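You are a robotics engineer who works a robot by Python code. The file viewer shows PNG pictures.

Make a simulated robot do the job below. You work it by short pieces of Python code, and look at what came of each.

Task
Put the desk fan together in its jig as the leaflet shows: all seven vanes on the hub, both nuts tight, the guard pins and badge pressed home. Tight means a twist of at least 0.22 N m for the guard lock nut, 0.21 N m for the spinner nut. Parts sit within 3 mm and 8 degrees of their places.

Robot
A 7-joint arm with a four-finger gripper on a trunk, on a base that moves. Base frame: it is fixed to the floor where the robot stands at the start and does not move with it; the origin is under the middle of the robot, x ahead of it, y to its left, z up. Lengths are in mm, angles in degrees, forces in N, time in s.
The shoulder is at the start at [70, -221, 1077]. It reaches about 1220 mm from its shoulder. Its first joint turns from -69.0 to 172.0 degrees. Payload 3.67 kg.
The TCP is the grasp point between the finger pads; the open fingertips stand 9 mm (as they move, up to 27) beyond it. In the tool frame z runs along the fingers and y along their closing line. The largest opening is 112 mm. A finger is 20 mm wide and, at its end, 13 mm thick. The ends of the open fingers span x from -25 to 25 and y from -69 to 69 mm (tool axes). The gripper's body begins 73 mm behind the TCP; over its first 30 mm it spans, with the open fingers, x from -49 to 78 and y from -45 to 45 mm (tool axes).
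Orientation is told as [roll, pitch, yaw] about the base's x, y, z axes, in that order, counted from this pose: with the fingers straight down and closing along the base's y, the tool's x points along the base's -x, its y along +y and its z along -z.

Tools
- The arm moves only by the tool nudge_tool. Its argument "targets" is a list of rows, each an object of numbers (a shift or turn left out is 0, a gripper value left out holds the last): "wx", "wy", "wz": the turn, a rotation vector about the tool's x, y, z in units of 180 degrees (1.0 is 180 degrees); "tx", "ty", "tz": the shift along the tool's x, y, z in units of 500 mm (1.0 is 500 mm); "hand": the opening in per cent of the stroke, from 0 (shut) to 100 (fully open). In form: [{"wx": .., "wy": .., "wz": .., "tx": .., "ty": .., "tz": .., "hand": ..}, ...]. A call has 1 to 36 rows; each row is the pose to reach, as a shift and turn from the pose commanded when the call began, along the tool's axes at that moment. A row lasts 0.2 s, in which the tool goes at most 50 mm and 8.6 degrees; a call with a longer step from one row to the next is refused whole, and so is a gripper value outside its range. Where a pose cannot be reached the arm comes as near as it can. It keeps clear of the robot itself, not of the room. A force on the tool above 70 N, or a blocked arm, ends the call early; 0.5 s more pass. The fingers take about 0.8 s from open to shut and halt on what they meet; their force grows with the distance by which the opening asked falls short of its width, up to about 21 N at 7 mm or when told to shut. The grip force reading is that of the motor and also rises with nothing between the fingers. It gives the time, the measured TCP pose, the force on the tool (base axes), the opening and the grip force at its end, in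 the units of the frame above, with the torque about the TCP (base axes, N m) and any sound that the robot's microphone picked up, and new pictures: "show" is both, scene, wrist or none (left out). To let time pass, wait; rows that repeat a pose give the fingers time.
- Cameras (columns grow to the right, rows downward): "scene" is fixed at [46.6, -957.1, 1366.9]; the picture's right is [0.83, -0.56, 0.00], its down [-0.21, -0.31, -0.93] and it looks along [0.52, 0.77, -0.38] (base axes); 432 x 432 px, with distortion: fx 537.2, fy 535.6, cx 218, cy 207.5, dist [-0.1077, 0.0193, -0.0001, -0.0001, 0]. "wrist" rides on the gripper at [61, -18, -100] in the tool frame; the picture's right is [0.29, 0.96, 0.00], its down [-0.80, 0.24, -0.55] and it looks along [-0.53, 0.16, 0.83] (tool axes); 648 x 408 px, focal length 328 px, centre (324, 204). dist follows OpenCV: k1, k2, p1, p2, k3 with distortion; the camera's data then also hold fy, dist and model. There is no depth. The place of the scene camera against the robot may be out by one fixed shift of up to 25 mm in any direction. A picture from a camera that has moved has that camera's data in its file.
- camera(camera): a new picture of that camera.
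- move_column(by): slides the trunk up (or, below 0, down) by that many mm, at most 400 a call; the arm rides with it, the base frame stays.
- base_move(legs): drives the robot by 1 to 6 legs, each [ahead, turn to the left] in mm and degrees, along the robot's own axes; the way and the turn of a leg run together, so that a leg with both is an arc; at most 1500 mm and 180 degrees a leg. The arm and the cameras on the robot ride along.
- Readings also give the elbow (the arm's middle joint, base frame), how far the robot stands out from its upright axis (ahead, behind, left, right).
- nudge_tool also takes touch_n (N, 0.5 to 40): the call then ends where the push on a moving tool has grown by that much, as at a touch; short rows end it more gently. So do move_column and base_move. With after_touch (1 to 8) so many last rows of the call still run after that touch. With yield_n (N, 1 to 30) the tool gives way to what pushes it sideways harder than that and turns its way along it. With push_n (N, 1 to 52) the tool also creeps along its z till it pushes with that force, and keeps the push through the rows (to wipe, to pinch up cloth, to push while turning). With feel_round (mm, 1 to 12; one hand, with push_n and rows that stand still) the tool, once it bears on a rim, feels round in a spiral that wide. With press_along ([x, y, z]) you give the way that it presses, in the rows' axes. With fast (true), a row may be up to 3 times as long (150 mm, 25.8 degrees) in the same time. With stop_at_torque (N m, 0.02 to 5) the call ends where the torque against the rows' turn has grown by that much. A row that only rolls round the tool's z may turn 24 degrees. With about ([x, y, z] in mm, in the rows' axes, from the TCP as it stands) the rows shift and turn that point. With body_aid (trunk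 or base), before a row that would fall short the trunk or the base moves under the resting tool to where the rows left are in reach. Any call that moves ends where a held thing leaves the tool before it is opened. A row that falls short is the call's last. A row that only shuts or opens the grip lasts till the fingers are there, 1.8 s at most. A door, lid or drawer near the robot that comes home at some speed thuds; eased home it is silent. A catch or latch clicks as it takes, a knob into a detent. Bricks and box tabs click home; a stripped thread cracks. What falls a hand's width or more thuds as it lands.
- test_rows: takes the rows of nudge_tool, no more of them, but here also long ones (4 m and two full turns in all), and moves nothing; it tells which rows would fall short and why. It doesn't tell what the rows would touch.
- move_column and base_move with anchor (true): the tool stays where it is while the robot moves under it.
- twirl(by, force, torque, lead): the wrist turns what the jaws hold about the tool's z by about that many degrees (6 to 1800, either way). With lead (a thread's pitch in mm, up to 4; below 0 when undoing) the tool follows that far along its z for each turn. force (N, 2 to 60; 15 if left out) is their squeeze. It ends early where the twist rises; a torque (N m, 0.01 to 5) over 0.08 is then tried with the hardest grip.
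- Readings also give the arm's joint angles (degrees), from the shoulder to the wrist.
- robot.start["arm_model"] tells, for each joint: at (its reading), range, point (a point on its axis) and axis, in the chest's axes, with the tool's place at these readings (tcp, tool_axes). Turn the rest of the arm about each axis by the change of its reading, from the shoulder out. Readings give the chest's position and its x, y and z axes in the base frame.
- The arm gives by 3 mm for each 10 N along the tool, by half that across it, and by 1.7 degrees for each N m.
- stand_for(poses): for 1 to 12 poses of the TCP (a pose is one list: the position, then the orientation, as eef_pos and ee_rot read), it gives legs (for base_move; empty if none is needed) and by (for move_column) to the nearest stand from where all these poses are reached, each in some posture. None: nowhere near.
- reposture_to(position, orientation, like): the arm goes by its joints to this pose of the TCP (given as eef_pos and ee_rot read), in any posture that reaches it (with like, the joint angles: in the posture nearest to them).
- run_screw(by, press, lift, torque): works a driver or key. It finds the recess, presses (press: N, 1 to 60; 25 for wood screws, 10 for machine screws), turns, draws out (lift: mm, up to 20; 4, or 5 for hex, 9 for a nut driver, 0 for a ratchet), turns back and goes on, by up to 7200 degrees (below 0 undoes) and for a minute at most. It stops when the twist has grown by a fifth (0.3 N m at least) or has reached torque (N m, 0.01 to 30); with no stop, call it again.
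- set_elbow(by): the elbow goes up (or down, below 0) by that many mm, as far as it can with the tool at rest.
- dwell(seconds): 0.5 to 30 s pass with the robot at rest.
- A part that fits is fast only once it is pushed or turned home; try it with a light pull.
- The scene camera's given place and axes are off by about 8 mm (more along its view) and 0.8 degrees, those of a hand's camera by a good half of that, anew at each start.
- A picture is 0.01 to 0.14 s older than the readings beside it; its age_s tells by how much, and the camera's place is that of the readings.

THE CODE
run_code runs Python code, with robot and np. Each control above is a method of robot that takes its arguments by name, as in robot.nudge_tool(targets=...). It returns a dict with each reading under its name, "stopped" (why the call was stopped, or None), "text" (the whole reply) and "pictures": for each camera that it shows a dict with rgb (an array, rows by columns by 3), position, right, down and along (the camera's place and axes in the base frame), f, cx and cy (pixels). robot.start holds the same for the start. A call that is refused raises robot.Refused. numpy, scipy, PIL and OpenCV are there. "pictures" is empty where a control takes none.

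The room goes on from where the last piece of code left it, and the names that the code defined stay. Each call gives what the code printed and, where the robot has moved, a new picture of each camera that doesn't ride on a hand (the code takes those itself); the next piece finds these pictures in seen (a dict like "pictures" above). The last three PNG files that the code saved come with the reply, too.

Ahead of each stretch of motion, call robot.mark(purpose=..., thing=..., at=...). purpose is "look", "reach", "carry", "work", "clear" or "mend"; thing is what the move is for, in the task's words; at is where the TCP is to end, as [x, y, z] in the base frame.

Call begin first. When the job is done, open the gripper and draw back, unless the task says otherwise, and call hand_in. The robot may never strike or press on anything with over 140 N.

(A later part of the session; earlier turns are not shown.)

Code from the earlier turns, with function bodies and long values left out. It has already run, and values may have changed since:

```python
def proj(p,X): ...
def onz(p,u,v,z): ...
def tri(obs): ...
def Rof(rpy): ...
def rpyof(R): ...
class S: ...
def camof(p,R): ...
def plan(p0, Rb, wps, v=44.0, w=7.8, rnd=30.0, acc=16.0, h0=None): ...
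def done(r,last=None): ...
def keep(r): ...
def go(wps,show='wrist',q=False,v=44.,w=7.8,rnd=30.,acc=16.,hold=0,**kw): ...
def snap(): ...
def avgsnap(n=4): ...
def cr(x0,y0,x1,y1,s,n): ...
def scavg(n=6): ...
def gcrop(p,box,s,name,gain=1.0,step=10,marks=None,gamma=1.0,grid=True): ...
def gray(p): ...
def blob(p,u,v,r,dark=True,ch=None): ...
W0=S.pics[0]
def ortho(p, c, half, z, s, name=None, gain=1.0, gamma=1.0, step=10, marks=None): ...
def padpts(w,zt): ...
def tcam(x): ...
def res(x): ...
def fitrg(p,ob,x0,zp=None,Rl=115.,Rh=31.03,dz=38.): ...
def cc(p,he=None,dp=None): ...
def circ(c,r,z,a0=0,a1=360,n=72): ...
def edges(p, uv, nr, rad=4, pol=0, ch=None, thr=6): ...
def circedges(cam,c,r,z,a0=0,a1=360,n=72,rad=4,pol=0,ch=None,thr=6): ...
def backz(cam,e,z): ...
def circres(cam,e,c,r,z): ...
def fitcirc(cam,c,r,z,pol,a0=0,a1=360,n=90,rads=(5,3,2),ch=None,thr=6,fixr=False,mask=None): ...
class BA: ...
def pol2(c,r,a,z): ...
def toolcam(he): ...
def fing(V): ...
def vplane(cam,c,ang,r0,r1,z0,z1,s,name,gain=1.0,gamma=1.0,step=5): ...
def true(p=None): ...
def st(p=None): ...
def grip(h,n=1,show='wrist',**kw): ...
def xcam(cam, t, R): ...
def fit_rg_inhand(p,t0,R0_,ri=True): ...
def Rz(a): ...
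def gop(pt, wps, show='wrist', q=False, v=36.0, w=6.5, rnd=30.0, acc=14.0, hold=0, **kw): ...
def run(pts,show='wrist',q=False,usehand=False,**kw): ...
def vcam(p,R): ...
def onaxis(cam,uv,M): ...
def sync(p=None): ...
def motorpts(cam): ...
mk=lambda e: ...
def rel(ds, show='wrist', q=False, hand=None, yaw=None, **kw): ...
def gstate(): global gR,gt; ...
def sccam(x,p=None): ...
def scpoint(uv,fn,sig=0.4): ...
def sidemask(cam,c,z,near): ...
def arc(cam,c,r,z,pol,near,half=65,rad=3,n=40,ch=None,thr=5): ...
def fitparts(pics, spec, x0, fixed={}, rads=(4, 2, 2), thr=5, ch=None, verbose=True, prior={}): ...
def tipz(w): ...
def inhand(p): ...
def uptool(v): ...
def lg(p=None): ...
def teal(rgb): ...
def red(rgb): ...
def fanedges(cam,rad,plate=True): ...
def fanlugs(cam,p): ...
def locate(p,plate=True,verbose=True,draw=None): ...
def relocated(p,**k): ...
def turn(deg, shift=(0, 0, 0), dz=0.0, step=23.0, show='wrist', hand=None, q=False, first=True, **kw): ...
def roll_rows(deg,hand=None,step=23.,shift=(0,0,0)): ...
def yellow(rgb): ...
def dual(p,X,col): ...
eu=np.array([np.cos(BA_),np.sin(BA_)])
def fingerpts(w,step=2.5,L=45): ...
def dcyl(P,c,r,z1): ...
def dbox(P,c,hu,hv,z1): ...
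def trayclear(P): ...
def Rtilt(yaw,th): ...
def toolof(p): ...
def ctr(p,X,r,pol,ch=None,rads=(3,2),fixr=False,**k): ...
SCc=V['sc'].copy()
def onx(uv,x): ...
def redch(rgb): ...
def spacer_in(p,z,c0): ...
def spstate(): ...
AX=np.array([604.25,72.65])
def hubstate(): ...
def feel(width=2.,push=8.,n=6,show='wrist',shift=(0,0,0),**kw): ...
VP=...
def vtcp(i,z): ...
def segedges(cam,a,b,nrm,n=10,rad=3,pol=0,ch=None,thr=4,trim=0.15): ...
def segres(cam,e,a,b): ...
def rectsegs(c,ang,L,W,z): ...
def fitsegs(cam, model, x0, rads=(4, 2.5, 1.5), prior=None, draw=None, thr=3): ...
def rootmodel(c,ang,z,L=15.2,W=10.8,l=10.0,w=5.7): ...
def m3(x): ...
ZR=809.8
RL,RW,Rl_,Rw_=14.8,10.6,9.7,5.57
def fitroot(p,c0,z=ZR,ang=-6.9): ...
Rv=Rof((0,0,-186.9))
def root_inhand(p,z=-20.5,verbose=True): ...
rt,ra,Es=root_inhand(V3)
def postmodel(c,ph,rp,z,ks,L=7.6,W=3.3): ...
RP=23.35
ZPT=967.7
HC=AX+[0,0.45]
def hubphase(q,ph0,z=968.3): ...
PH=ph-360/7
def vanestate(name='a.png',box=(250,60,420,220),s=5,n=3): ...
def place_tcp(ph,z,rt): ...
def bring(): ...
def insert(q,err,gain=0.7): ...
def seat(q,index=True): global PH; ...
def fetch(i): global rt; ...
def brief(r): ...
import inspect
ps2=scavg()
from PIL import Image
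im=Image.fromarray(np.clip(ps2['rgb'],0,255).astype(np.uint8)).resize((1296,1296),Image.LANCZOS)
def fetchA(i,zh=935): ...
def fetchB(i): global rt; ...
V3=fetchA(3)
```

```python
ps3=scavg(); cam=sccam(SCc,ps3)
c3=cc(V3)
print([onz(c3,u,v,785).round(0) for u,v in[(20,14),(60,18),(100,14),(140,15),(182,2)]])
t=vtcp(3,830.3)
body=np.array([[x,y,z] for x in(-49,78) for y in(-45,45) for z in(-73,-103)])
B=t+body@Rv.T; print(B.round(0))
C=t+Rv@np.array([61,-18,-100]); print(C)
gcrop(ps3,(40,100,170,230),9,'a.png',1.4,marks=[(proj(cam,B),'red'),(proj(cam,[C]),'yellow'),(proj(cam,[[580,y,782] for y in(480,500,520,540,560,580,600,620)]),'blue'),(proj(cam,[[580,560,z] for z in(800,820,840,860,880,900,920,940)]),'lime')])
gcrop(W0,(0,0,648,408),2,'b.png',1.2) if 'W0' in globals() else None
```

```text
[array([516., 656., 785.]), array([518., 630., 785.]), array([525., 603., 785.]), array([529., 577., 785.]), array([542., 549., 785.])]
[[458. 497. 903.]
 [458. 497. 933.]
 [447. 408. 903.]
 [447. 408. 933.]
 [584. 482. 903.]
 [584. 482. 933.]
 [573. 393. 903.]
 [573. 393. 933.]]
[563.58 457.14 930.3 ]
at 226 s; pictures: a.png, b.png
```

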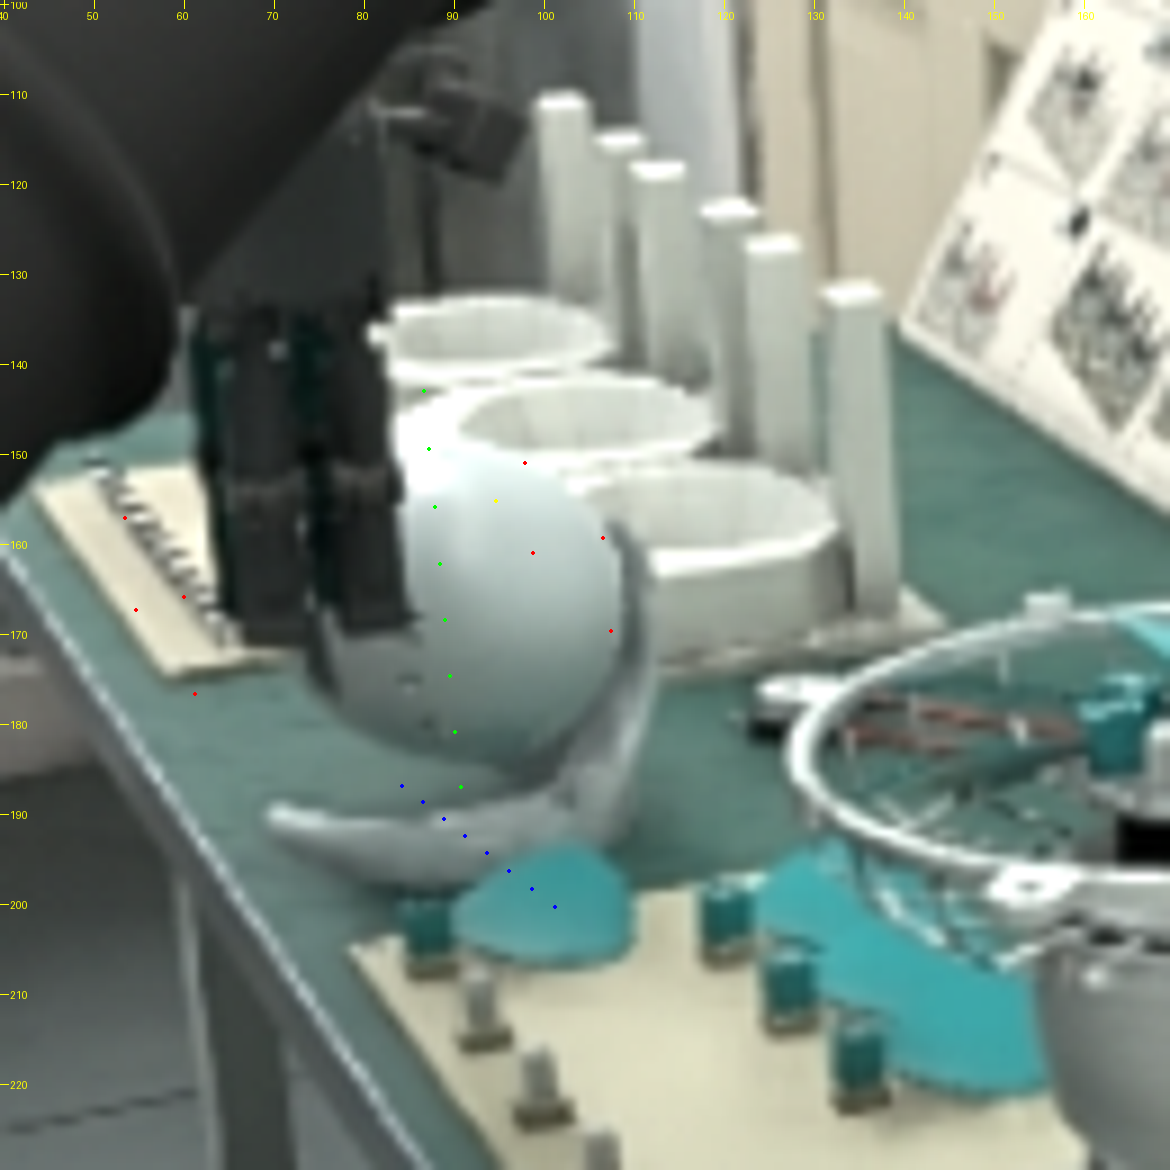

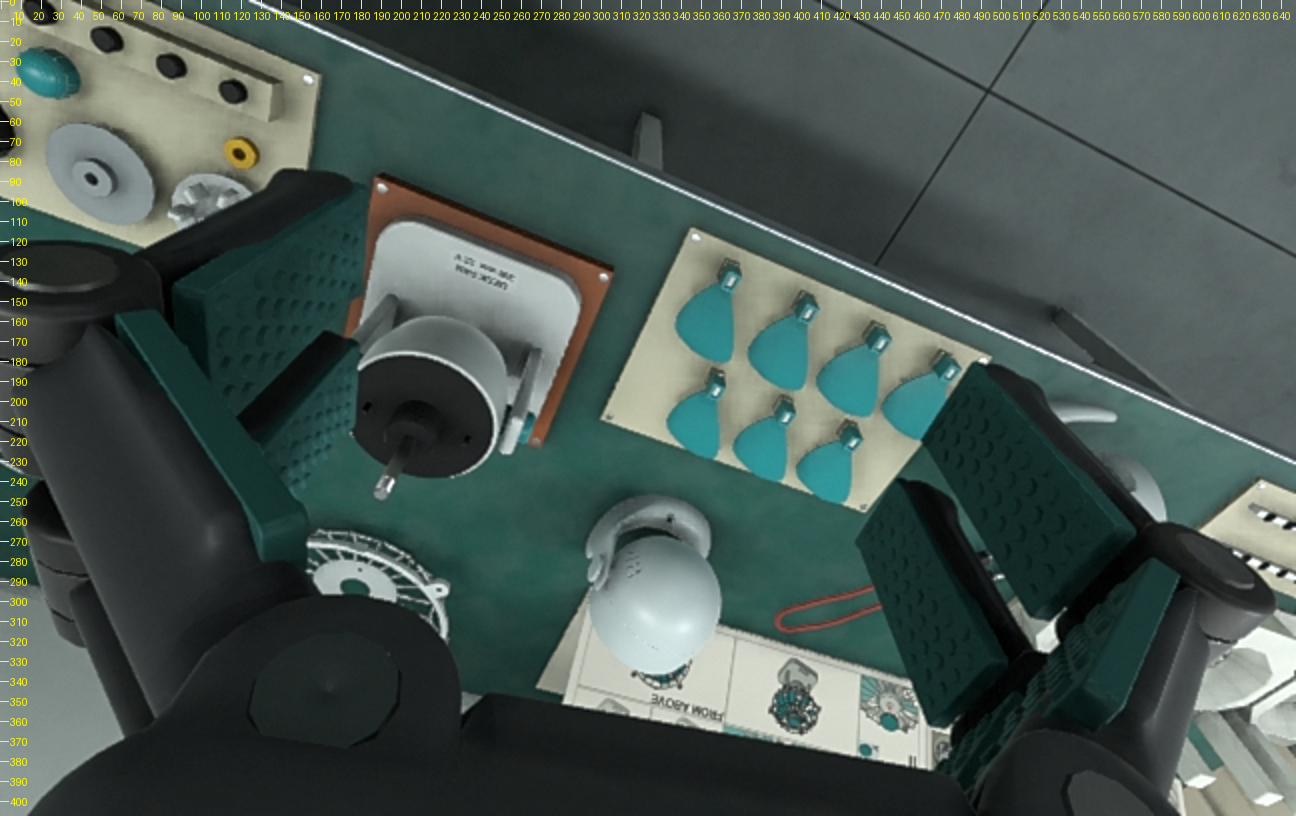

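```python
S.cp=0.35*true(V3)[0]+0.65*S.cp
fetchB(3); p,q,X,err=bring()
```

```text
t 227.6 pos [499.8, 444.9, 849.0] rot [0.0, 0.1, 173.5] F [1.3, 0.0, -0.2] M [0.0, 0.0, -0.02] w 23.1 gf 0.1  
root [524.67 441.97  -6.84] inl 0.99 76
   cmd-true [1.21 1.21 0.9 ]
t 228.9 pos [499.9, 444.1, 830.2] rot [0.0, 0.1, 173.5] F [0.0, 0.2, -0.1] M [0.03, -0.04, -0.06] w 23.1 gf 0.1  
root [523.37 442.13  -6.88] inl 0.89 75
   root in tool [23.52 -0.79 20.18] cmd-true [1.63 0.63 0.71]
t 230.1 pos [501.0, 444.5, 831.0] rot [-0.1, 0.0, 173.6] F [-0.7, 0.3, 1.0] M [0.01, 0.0, 0.04] w 10.2 gf 19.4  
   depth 20.583307187587394
t 231.5 pos [500.9, 445.1, 854.6] rot [-0.2, 0.1, 173.6] F [0.4, 0.2, 0.2] M [0.0, 0.01, -0.04] w 10.2 gf 20.1  
root in tool [23.3  -0.06 20.58] ang 1.1 inl 0.9 52
t 235.1 pos [604.5, 73.8, 1021.8] rot [0.0, 0.2, -171.6] F [0.0, 0.0, -0.9] M [0.03, -0.01, 0.02] w 10.2 gf 19.8  
root in tool [23.3  -0.03 20.58] ang 0.3 inl 0.96 49
   tcp-axis [0.42 1.73] z 1021.2 root top [ 627.8    77.8  1000.76] ERR [0.46 1.27] cmd-true [-0.36 -1.33 -2.25]
t 236.2 pos [605.3, 71.8, 1006.5] rot [0.0, 0.2, -171.6] F [0.4, 0.2, 0.3] M [-0.01, 0.03, 0.0] w 10.2 gf 20.0  
root in tool [23.28  0.   20.58] ang 0.12 inl 0.98 49
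   tcp-axis [0.36 0.59] z 1007.1 root top [627.7   76.63 986.55] ERR [0.36 0.1 ] cmd-true [-0.55 -0.89 -1.12]
at 236 s; pictures: scene, c.png, b.png, a.png
```

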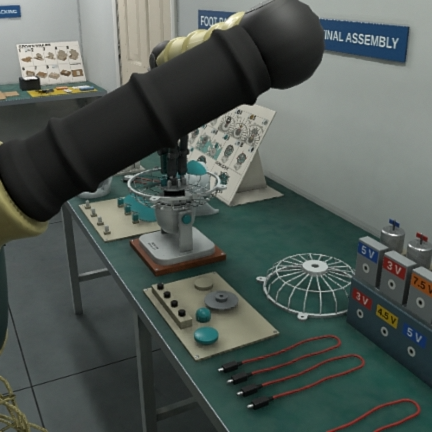

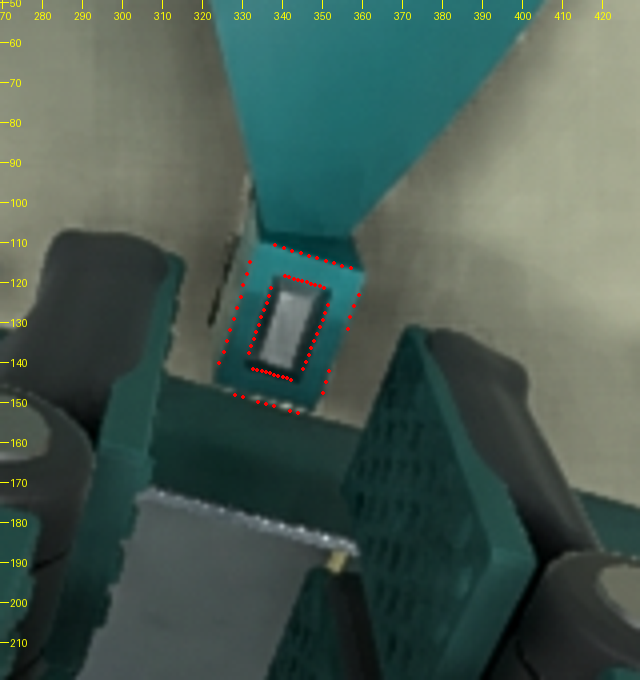

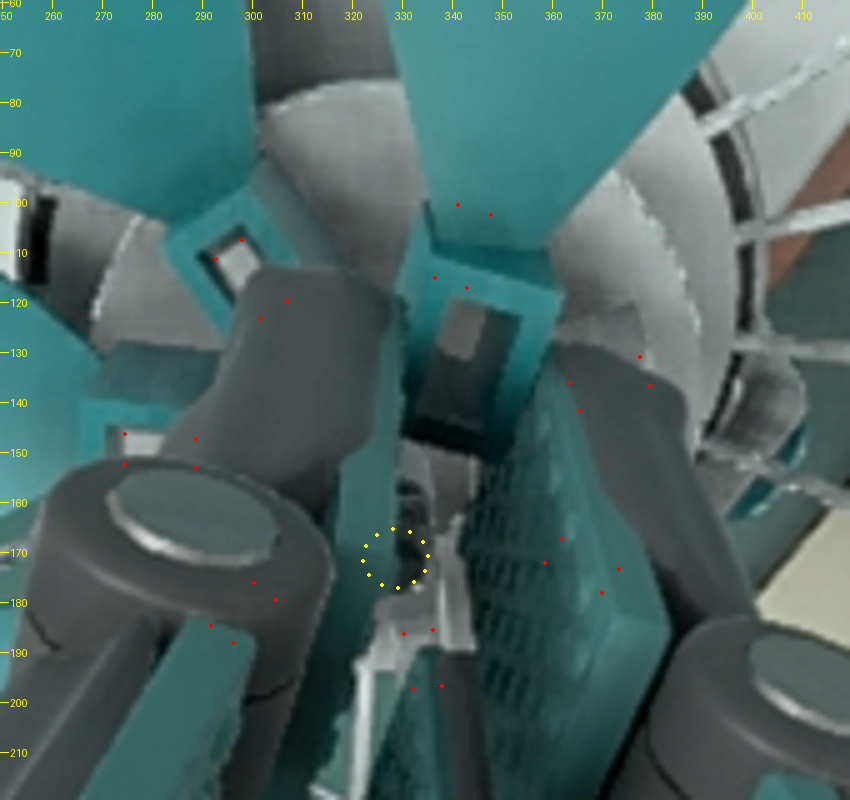

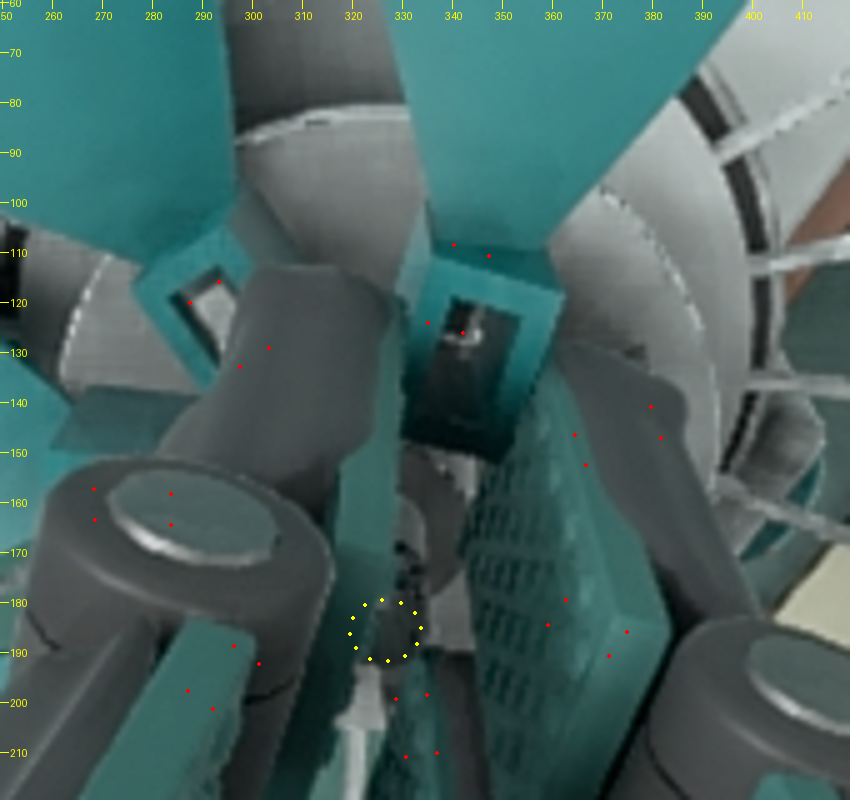

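```python
r,q,err=insert(q,err)
if q['T'][0][2]<998.5: seat(q)
```

```text
t 237.8 pos [604.5, 72.8, 996.1] rot [0.1, 0.1, -171.6] F [-2.2, -0.2, 1.9] M [-0.04, 0.07, 0.01] w 10.2 gf 20.0  
root in tool [23.28  0.05 20.58] ang 0.77 inl 0.94 52
   tcp-axis [0.97 0.17] z 996.5 root top [628.3   76.15 976.01] ERR [ 0.96 -0.38] cmd-true [-1.41 -0.54 -1.36]
t 239.1 pos [604.1, 72.8, 996.0] rot [-0.1, 0.1, -121.9] F [0.3, -0.4, 0.9] M [-0.02, 0.02, 0.0] w 10.2 gf 19.9  
t 239.7 pos [604.7, 72.1, 996.5] rot [-0.1, 0.1, -122.0] F [0.9, -0.6, 2.1] M [0.0, 0.0, -0.01] w 18.6 gf 0.0  
t 241.8 pos [604.0, 71.7, 1003.7] rot [0.1, 0.1, -121.9] F [0.1, -0.2, 0.2] M [0.01, 0.03, 0.02] w 5.5 gf 0.1  
t 243.9 pos [605.9, 74.2, 995.3] rot [0.2, 0.1, -121.9] F [-0.1, 0.2, 1.2] M [-0.02, 0.01, 0.06] w 5.2 gf 0.1 STOP: stopped in row 8: the force on the tool changed by as much as was asked; the commanded pos
   pressed to [604.95  73.22 995.73]
seated root: phase 56.76 dr -0.27 inl 0.92 40
at 244 s; pictures: scene, b.png, a.png
```

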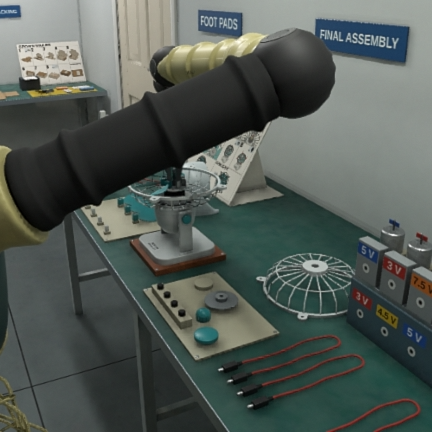

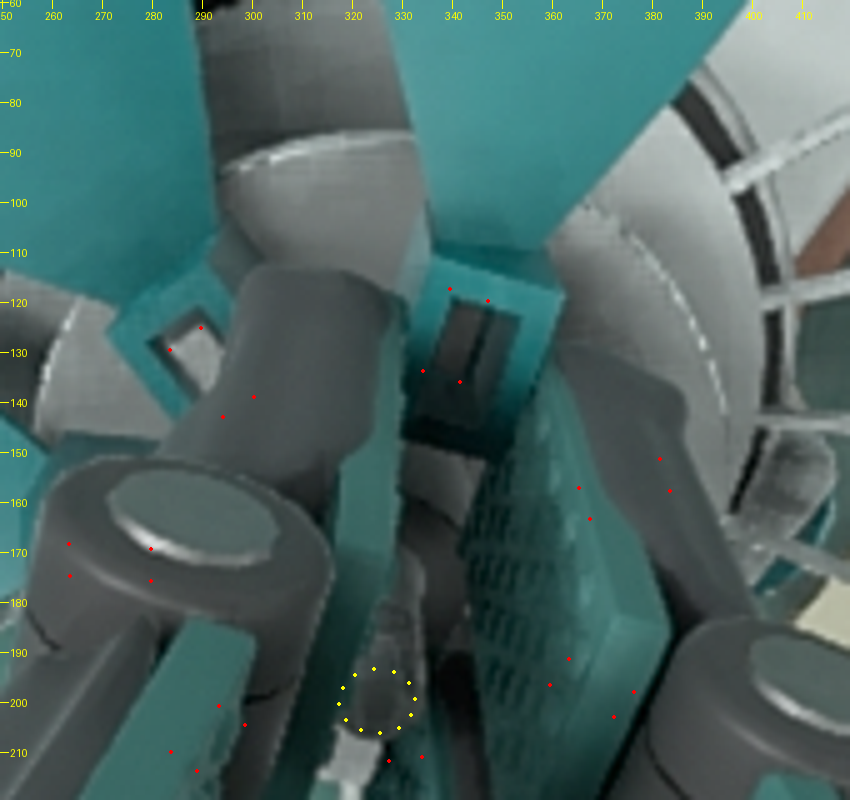

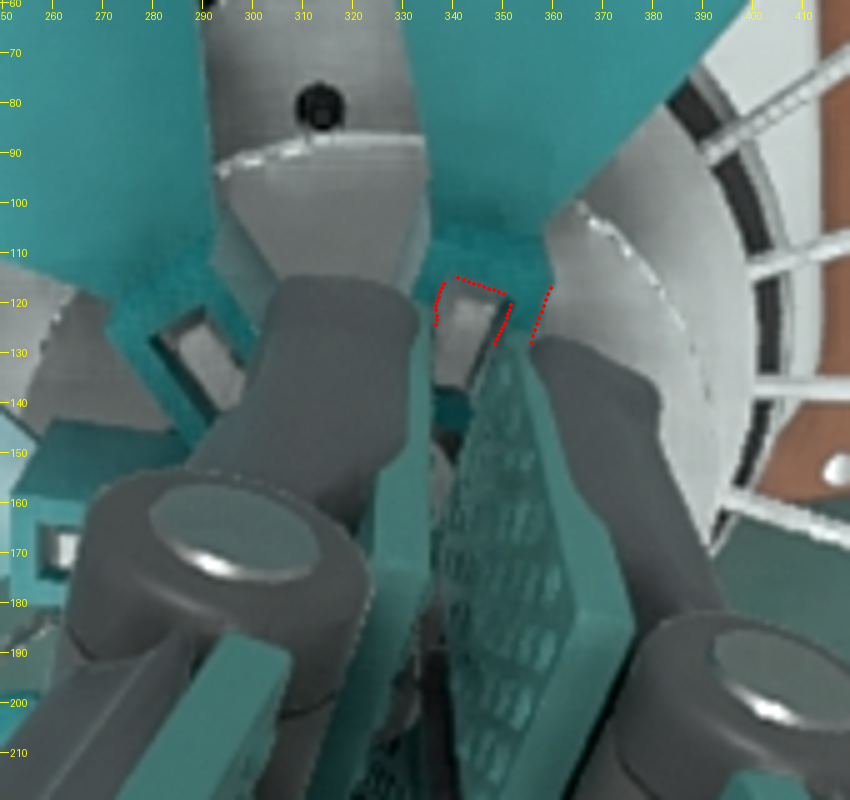

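```python
print(PH)
fetch(4); p,q,X,err=bring()
```

```text
5.3296176268200455
t 247.3 pos [569.4, 276.6, 852.1] rot [0.2, -0.1, 172.8] F [-0.2, -0.1, 0.1] M [0.05, 0.01, -0.01] w 22.3 gf 0.0  
root [592.74 273.55  -6.19] inl 0.99 81
   cmd-true [ 1.07  0.16 -1.74]
t 248.4 pos [569.2, 276.5, 830.5] rot [0.2, -0.1, 172.8] F [-0.4, -0.8, 0.4] M [0.01, 0.0, 0.0] w 22.3 gf 0.1  
root [593.13 273.23  -6.38] inl 0.87 75
   root in tool [24.61  0.33 20.73] cmd-true [ 0.77 -0.52  0.06]
t 249.6 pos [569.2, 276.3, 830.1] rot [0.2, -0.2, 172.8] F [-0.7, 0.1, -0.4] M [0.04, 0.0, 0.01] w 10.4 gf 19.9  
   depth 20.528150782797567
t 251.2 pos [569.5, 275.6, 855.8] rot [0.0, -0.1, 173.0] F [0.1, 0.4, -0.2] M [-0.01, 0.01, 0.0] w 10.4 gf 20.0  
root in tool [24.18 -0.03 20.53] ang 1.26 inl 0.94 50
t 254.0 pos [604.4, 70.6, 1017.7] rot [0.1, 0.2, -174.7] F [0.1, 0.7, 0.6] M [0.0, 0.03, -0.01] w 10.4 gf 20.3  
root in tool [24.16 -0.   20.53] ang 1.03 inl 0.96 53
   tcp-axis [ 0.07 -2.25] z 1018.4 root top [628.43  72.57 997.93] ERR [ 0.93 -2.7 ] cmd-true [-0.9  2.6  0.6]
t 255.2 pos [602.3, 75.1, 1007.9] rot [0.0, 0.2, -174.7] F [-0.1, -0.4, -0.3] M [0.0, 0.01, -0.03] w 10.4 gf 20.1  
root in tool [24.13  0.   20.53] ang 0.31 inl 0.94 54
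   tcp-axis [-1.43  2.04] z 1008.0 root top [626.91  76.88 987.5 ] ERR [-0.59  1.61] cmd-true [ 0.1  -0.21  0.81]
at 255 s; pictures: scene, c.png, b.png, a.png
```

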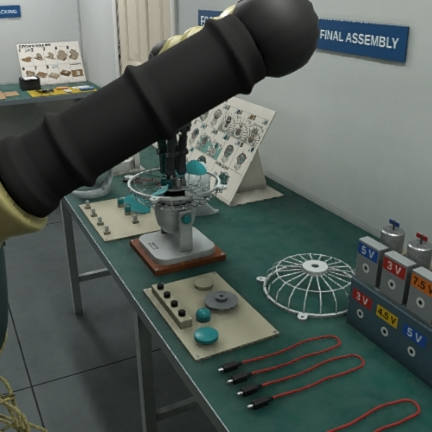

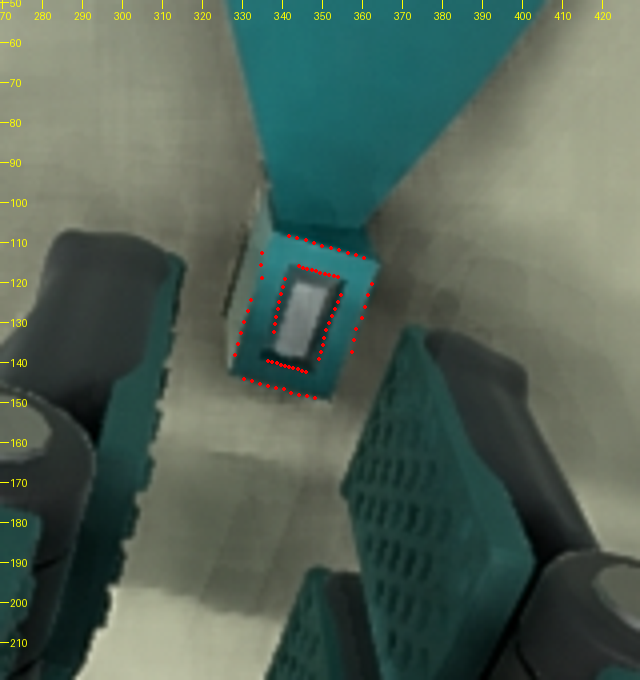

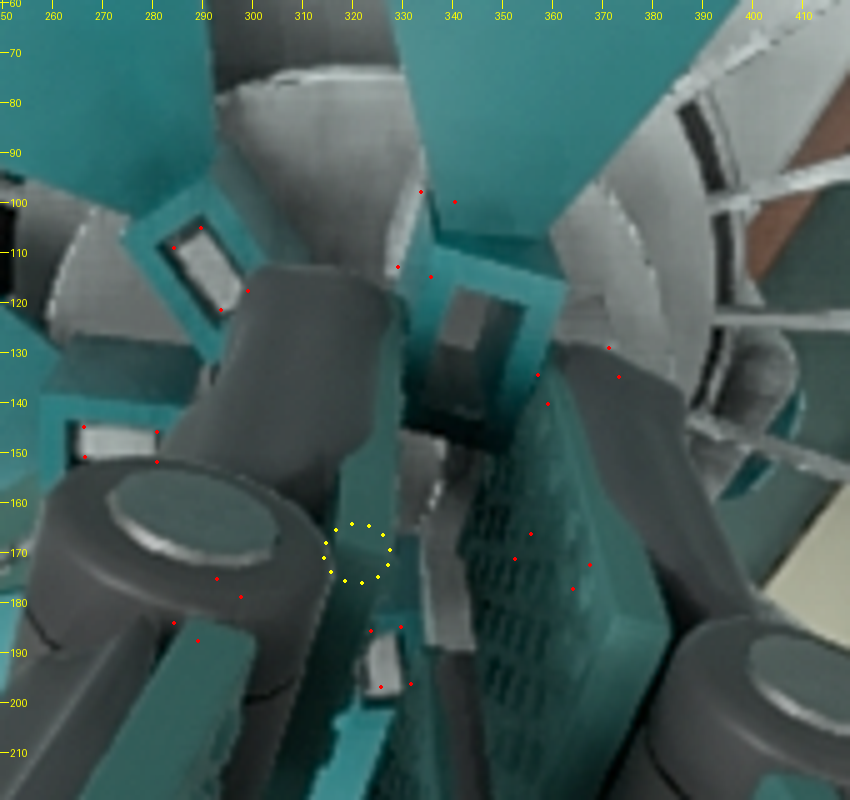

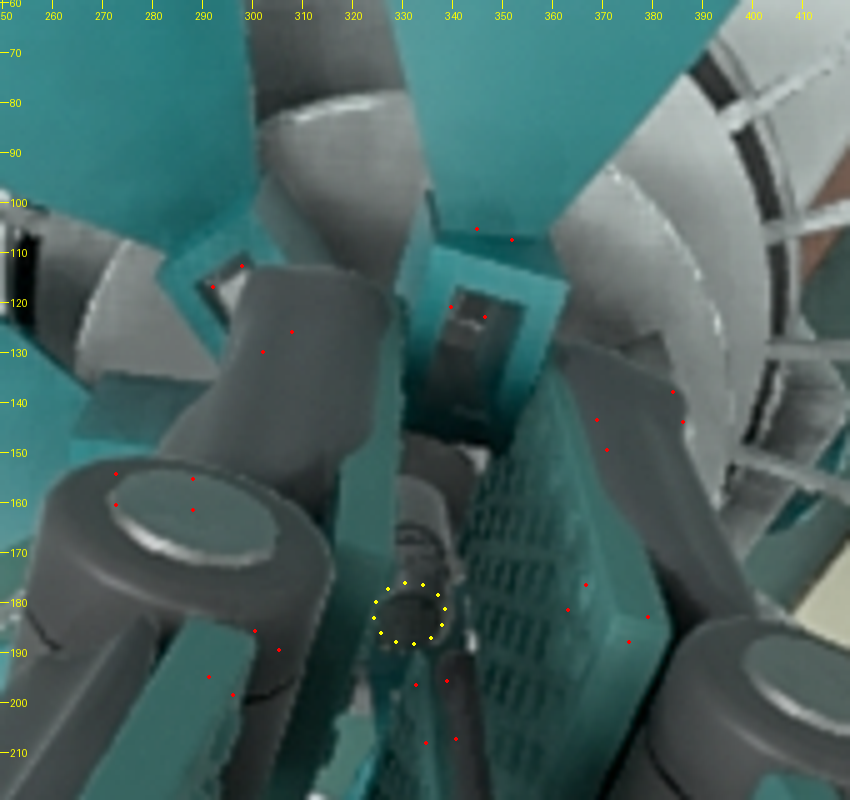

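```python
r,q,err=insert(q,err,gain=0.8)
if q['T'][0][2]<998.5: seat(q)
```

```text
t 256.8 pos [603.0, 72.1, 997.0] rot [0.0, 0.2, -174.7] F [0.4, 0.7, 0.9] M [0.0, 0.04, 0.01] w 10.4 gf 20.2  
root in tool [24.15  0.03 20.53] ang 0.64 inl 0.98 55
   tcp-axis [-1.15 -1.18] z 996.2 root top [627.19  73.63 975.69] ERR [-0.31 -1.64] cmd-true [0.29 1.73 0.94]
t 258.2 pos [603.7, 72.2, 997.1] rot [-0.1, -0.2, -122.2] F [0.5, 0.4, 0.9] M [0.0, 0.01, 0.0] w 10.4 gf 20.6  
t 259.1 pos [603.3, 72.0, 997.4] rot [-0.1, 0.0, -122.3] F [0.2, 0.1, 0.5] M [-0.01, 0.05, 0.0] w 18.8 gf 0.0  
t 261.2 pos [604.2, 74.1, 1003.8] rot [-0.2, 0.0, -122.3] F [0.1, 0.7, -0.2] M [0.02, 0.0, 0.0] w 5.0 gf 0.1  
t 263.2 pos [603.1, 73.4, 995.6] rot [-0.1, 0.0, -122.3] F [-0.2, -0.6, 0.7] M [-0.01, 0.0, -0.03] w 5.0 gf 0.1 STOP: stopped in row 8: the force on the tool changed by as much as was asked; the commanded pos
   pressed to [602.91  73.01 995.74]
seated root: phase 56.32 dr -0.54 inl 0.94 16
at 263 s; pictures: scene, b.png, a.png
```

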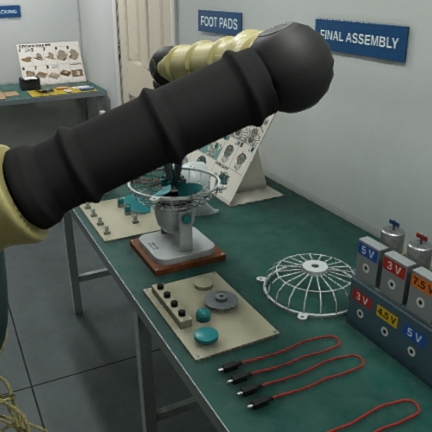

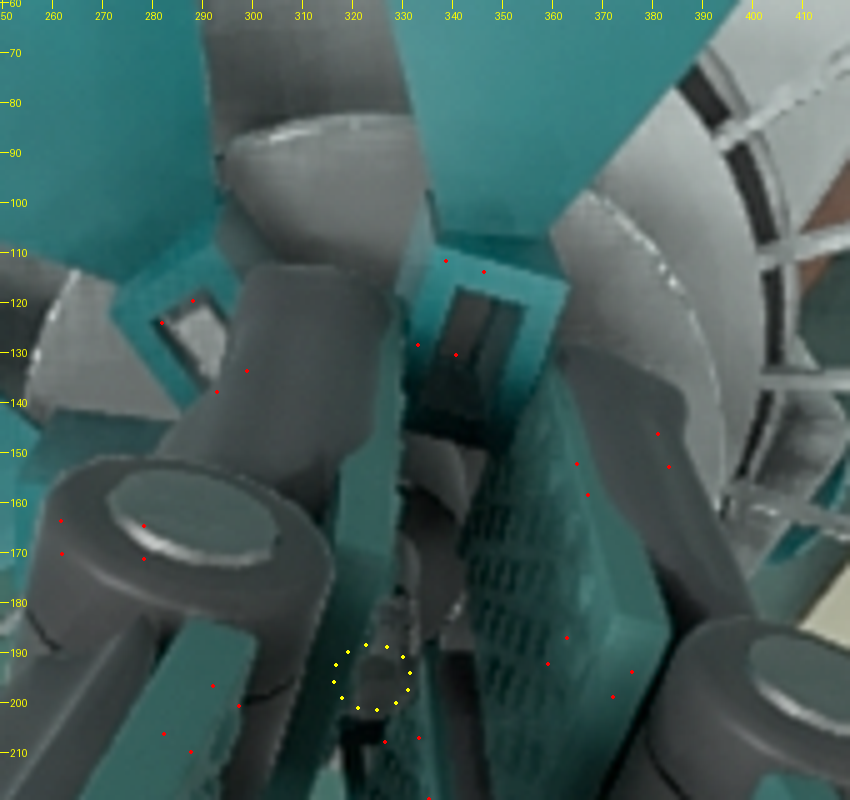

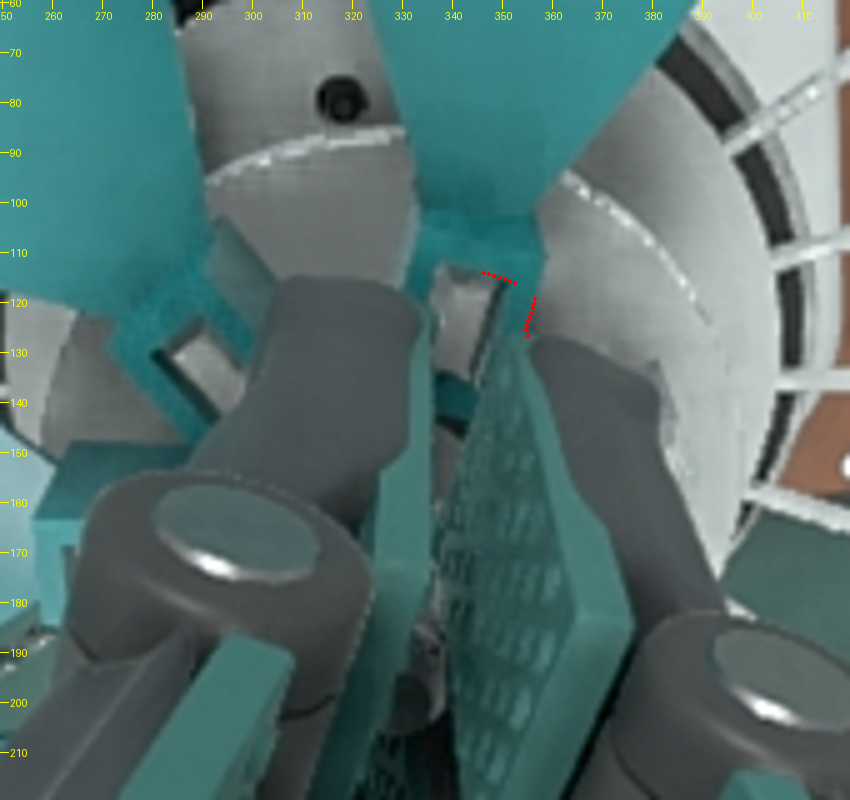

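```python
p=avgsnap(4); q=relocated(p,plate=False,verbose=False); print(q['T'][0])
for a in (57,59,60,61,62,63): ph,Es=hubphase(q,a)
cam=cc(q)
X=onz(cam,341.5,123.5,967.7); print(X, np.degrees(np.arctan2(*(X[:2]-HC)[::-1])), np.linalg.norm(X[:2]-HC))
X=onz(cam,292,135,967.7); print(X, np.degrees(np.arctan2(*(X[:2]-HC)[::-1]))-360/7, np.linalg.norm(X[:2]-HC))
ph,Es=hubphase(q,61)
gcrop(p,(250,60,420,220),5,'a.png',1.3,gamma=0.8,marks=[(e,'red') for e in Es if len(e)])
```

```text
[602.91  73.01 995.74]
seated root: phase 56.3 dr -0.52 inl 0.94 16
seated root: phase 61.91 dr -0.47 inl 0.79 39
seated root: phase 61.91 dr -0.47 inl 0.79 39
seated root: phase 61.91 dr -0.47 inl 0.79 39
seated root: phase 61.91 dr -0.47 inl 0.79 39
seated root: phase 61.91 dr -0.47 inl 0.79 39
[615.18  93.74 967.7 ] 62.085627850752736 23.357302718319204
[594.36  94.44 967.7 ] 63.447891322509676 23.521518765096733
seated root: phase 61.91 dr -0.47 inl 0.79 39
at 263 s; pictures: a.png
```

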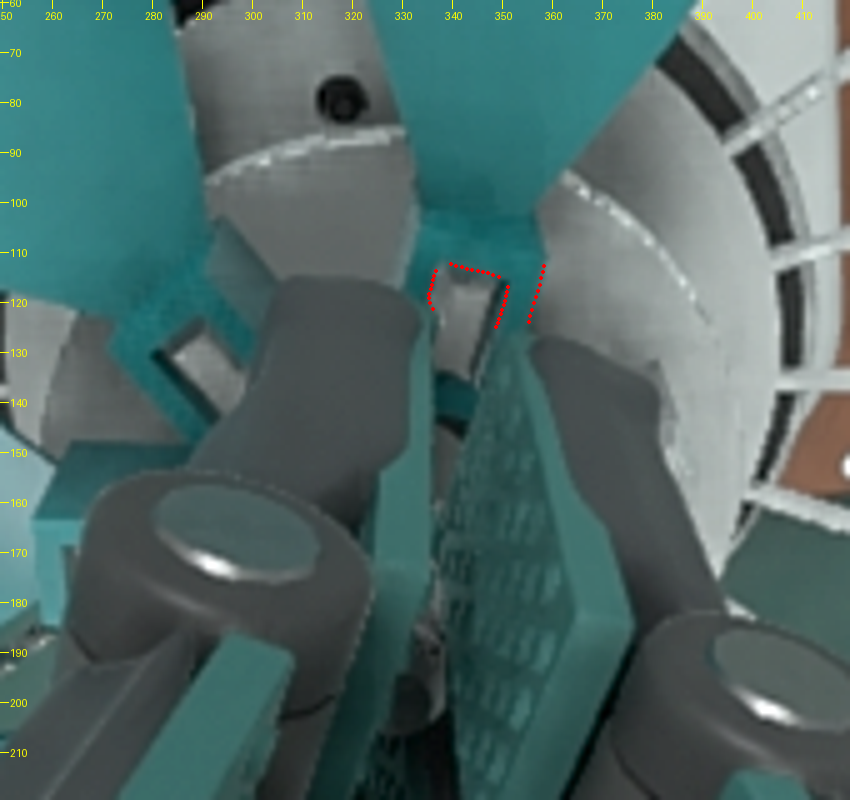

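```python
PH=62.15-360/7
def hubphase2(q,ph0,z=968.3):
    cam=cc(q); best=None
    def m(x):
        c=pol2(HC,RP+x[1],x[0],0); hole=[(*s,0,'t') for s in rectsegs(c,x[0],Rl_,Rw_,z)]; out=[(*s,0,'t') for s in rectsegs(c,x[0],RL,RW,z)]
        a,b,n,_,_=out[3]; a2,b2,n2,_,_=hole[1]; a3,b3,n3,_,_=hole[3]
        return [hole[0],(a2,a2+(b2-a2)*.5,n2,0,'t'),(a3+(b3-a3)*.5,b3,n3,0,'t'),(a+(b-a)*.55,b,n,0,'t')]
    for d in(0,3,-3,6,-6):
        try: x,Es,inl,n=fitsegs(cam,m,[ph0+d,0],rads=(4,2.5,1.5))
        except Exception: continue
        if best is None or inl*n>best[0]: best=(inl*n,x,Es,inl,n)
    _,x,Es,inl,n=best; print('seated root: phase',round(x[0],2),'dr',round(x[1],2),'inl',round(inl,2),n); return x[0],Es
hubphase=hubphase2
fetch(5); p,q,X,err=bring()
```

```text
t 266.7 pos [579.3, 340.3, 849.7] rot [0.1, 0.0, 173.0] F [-0.3, -0.1, -0.2] M [-0.01, 0.02, 0.0] w 22.0 gf 0.1  
root [600.08 337.32  -6.71] inl 0.95 81
   cmd-true [-1.23  0.54  0.26]
t 268.0 pos [577.0, 342.3, 830.3] rot [0.0, 0.0, 173.0] F [-0.2, -0.5, 0.5] M [0.02, 0.02, 0.04] w 22.0 gf 0.0  
root [600.23 338.04  -6.25] inl 0.84 77
   root in tool [23.75  1.1  20.41] cmd-true [ 0.12 -2.07  0.43]
t 269.1 pos [576.6, 340.1, 831.3] rot [0.1, -0.1, 173.0] F [-0.7, 0.2, 0.6] M [-0.01, 0.03, 0.03] w 10.5 gf 20.8  
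   depth 20.86010392010087
t 270.6 pos [577.2, 339.3, 854.1] rot [0.1, 0.0, 173.0] F [0.2, 0.3, 0.2] M [0.01, -0.01, 0.01] w 10.5 gf 20.7  
root in tool [23.85  0.15 20.86] ang 0.75 inl 0.86 51
t 273.7 pos [602.8, 73.2, 1019.0] rot [0.1, -0.2, -169.3] F [-0.2, -0.1, 0.6] M [0.02, 0.01, -0.01] w 10.5 gf 20.6  
root in tool [23.83  0.1  20.86] ang 0.12 inl 0.96 52
   tcp-axis [-1.31  0.65] z 1018.6 root top [626.31  77.6  997.62] ERR [-0.88  0.16] cmd-true [ 0.8  -0.15  0.44]
t 274.7 pos [605.2, 72.5, 1008.6] rot [0.1, -0.2, -169.3] F [0.9, -0.7, 0.3] M [0.0, 0.02, -0.03] w 10.5 gf 20.7  
root in tool [23.84  0.14 20.86] ang 0.05 inl 0.92 53
   tcp-axis [0.35 0.33] z 1008.5 root top [627.97  77.23 987.51] ERR [ 0.78 -0.21] cmd-true [-0.38  0.09  0.62]
at 275 s; pictures: scene, c.png, b.png, a.png
```

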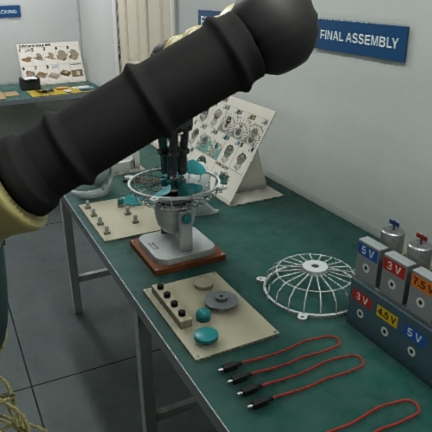

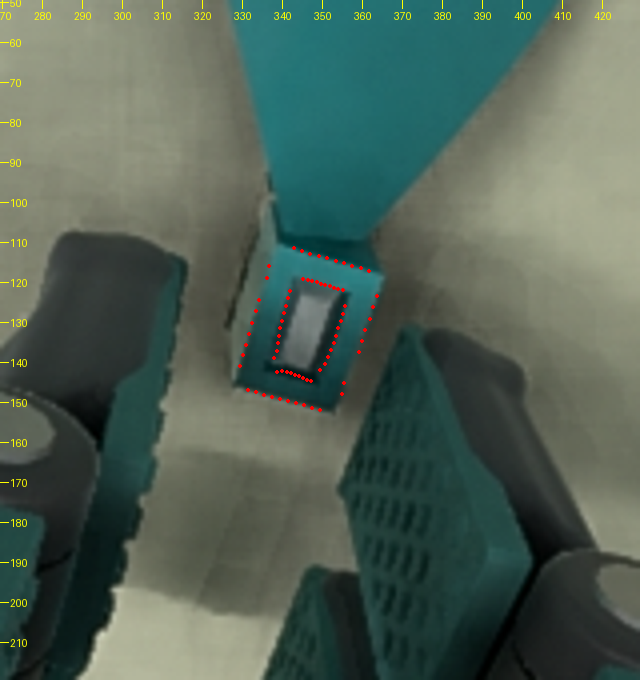

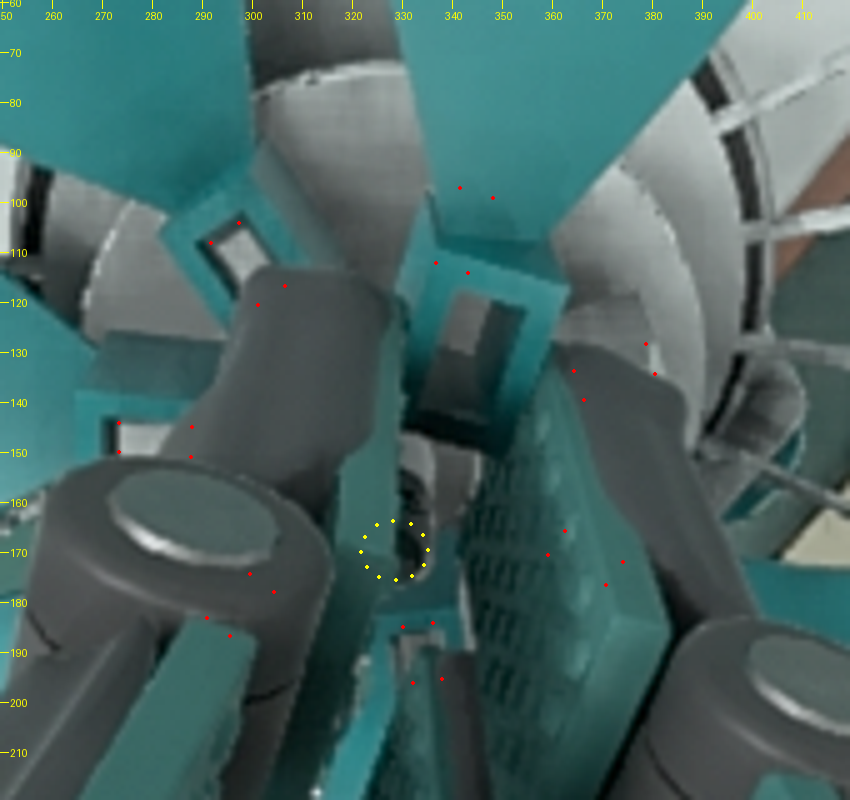

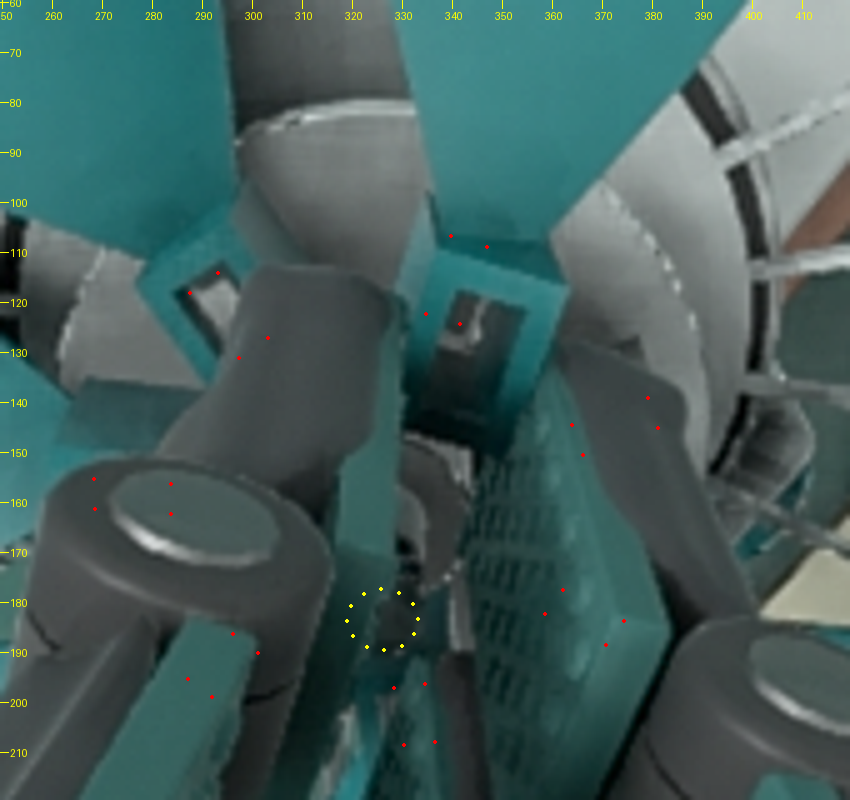

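```python
r,q,err=insert(q,err)
if q['T'][0][2]<998.5: seat(q)
print(PH)
```

```text
t 276.4 pos [603.8, 73.1, 1005.7] rot [0.1, -0.2, -169.3] F [0.6, 0.1, 2.0] M [-0.02, -0.04, 0.0] w 10.5 gf 20.3 STOP: stopped in row 6: the force on the tool changed by as much as was asked; the commanded pos
root in tool [23.8   0.15 20.86] ang 0.08 inl 0.95 55
   tcp-axis [-0.1   1.27] z 1004.3 root top [627.53  78.16 983.39] ERR [0.33 0.72] cmd-true [-0.35 -0.82  1.4 ]
10.721428571428568
at 276 s; pictures: scene, b.png
```

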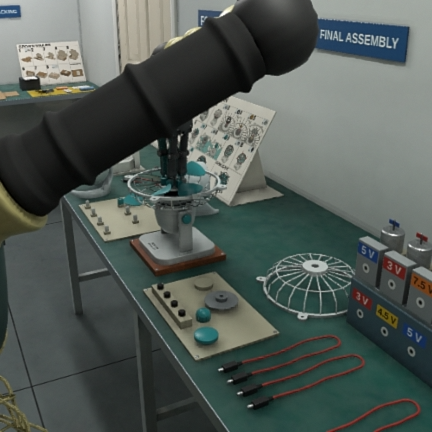

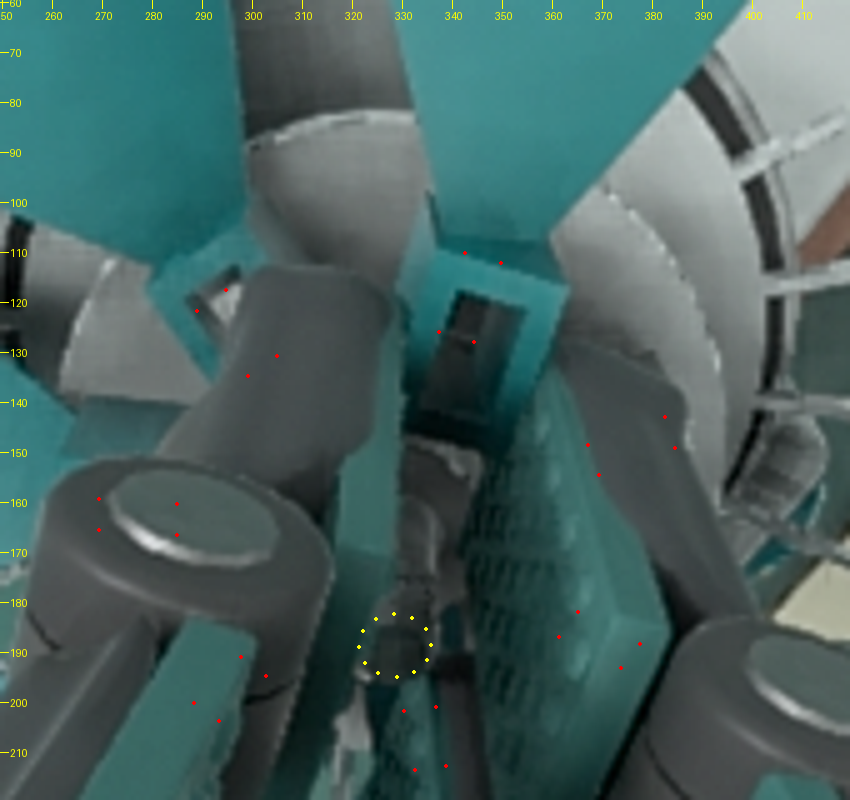

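```python
S.cp=0.5*S.cp+0.5*q['T'][0]; S.cp[2]=q['T'][0][2]+0.5
dx,dy=-0.9*err; D=996.5-S.cp[2]
r=rel([(dx,dy,0.3),(dx,dy,-0.6),(dx,dy,-2),(dx,dy,-4),(dx,dy,-6),(dx,dy,D),(dx,dy,D)],touch_n=5,show='none')
p,q,X,err=vanestate('b.png')
if q['T'][0][2]<998.5: seat(q)
print(PH)
```

```text
t 278.1 pos [603.4, 72.6, 996.8] rot [0.0, -0.2, -169.3] F [0.4, 1.3, 0.3] M [0.03, 0.02, 0.03] w 10.5 gf 20.1  
root in tool [23.81  0.16 20.86] ang 0.3 inl 0.98 53
   tcp-axis [-0.63 -0.11] z 996.2 root top [626.99  76.81 975.28] ERR [-0.2  -0.63] cmd-true [0.06 0.32 0.3 ]
t 279.5 pos [603.7, 72.1, 997.0] rot [-0.2, 0.0, -122.2] F [1.4, -0.3, 1.5] M [-0.02, -0.03, 0.0] w 10.5 gf 20.1  
t 280.1 pos [603.3, 71.7, 996.5] rot [-0.2, 0.0, -122.2] F [-0.3, 0.5, 1.0] M [0.03, 0.01, -0.01] w 18.9 gf 0.1  
t 282.1 pos [605.0, 72.5, 1003.7] rot [0.1, -0.1, -122.3] F [0.3, 0.2, -0.2] M [-0.04, -0.02, 0.02] w 5.4 gf 0.0  
t 284.2 pos [604.6, 71.5, 995.1] rot [0.1, -0.1, -122.3] F [0.0, -0.5, 1.0] M [0.01, 0.02, 0.02] w 5.4 gf 0.1 STOP: stopped in row 8: the force on the tool changed by as much as was asked; the commanded pos
   pressed to [604.48  71.57 995.69]
seated root: phase 56.73 dr -0.71 inl 0.98 40
5.299125854487244
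at 284 s; pictures: scene, b.png, a.png
```

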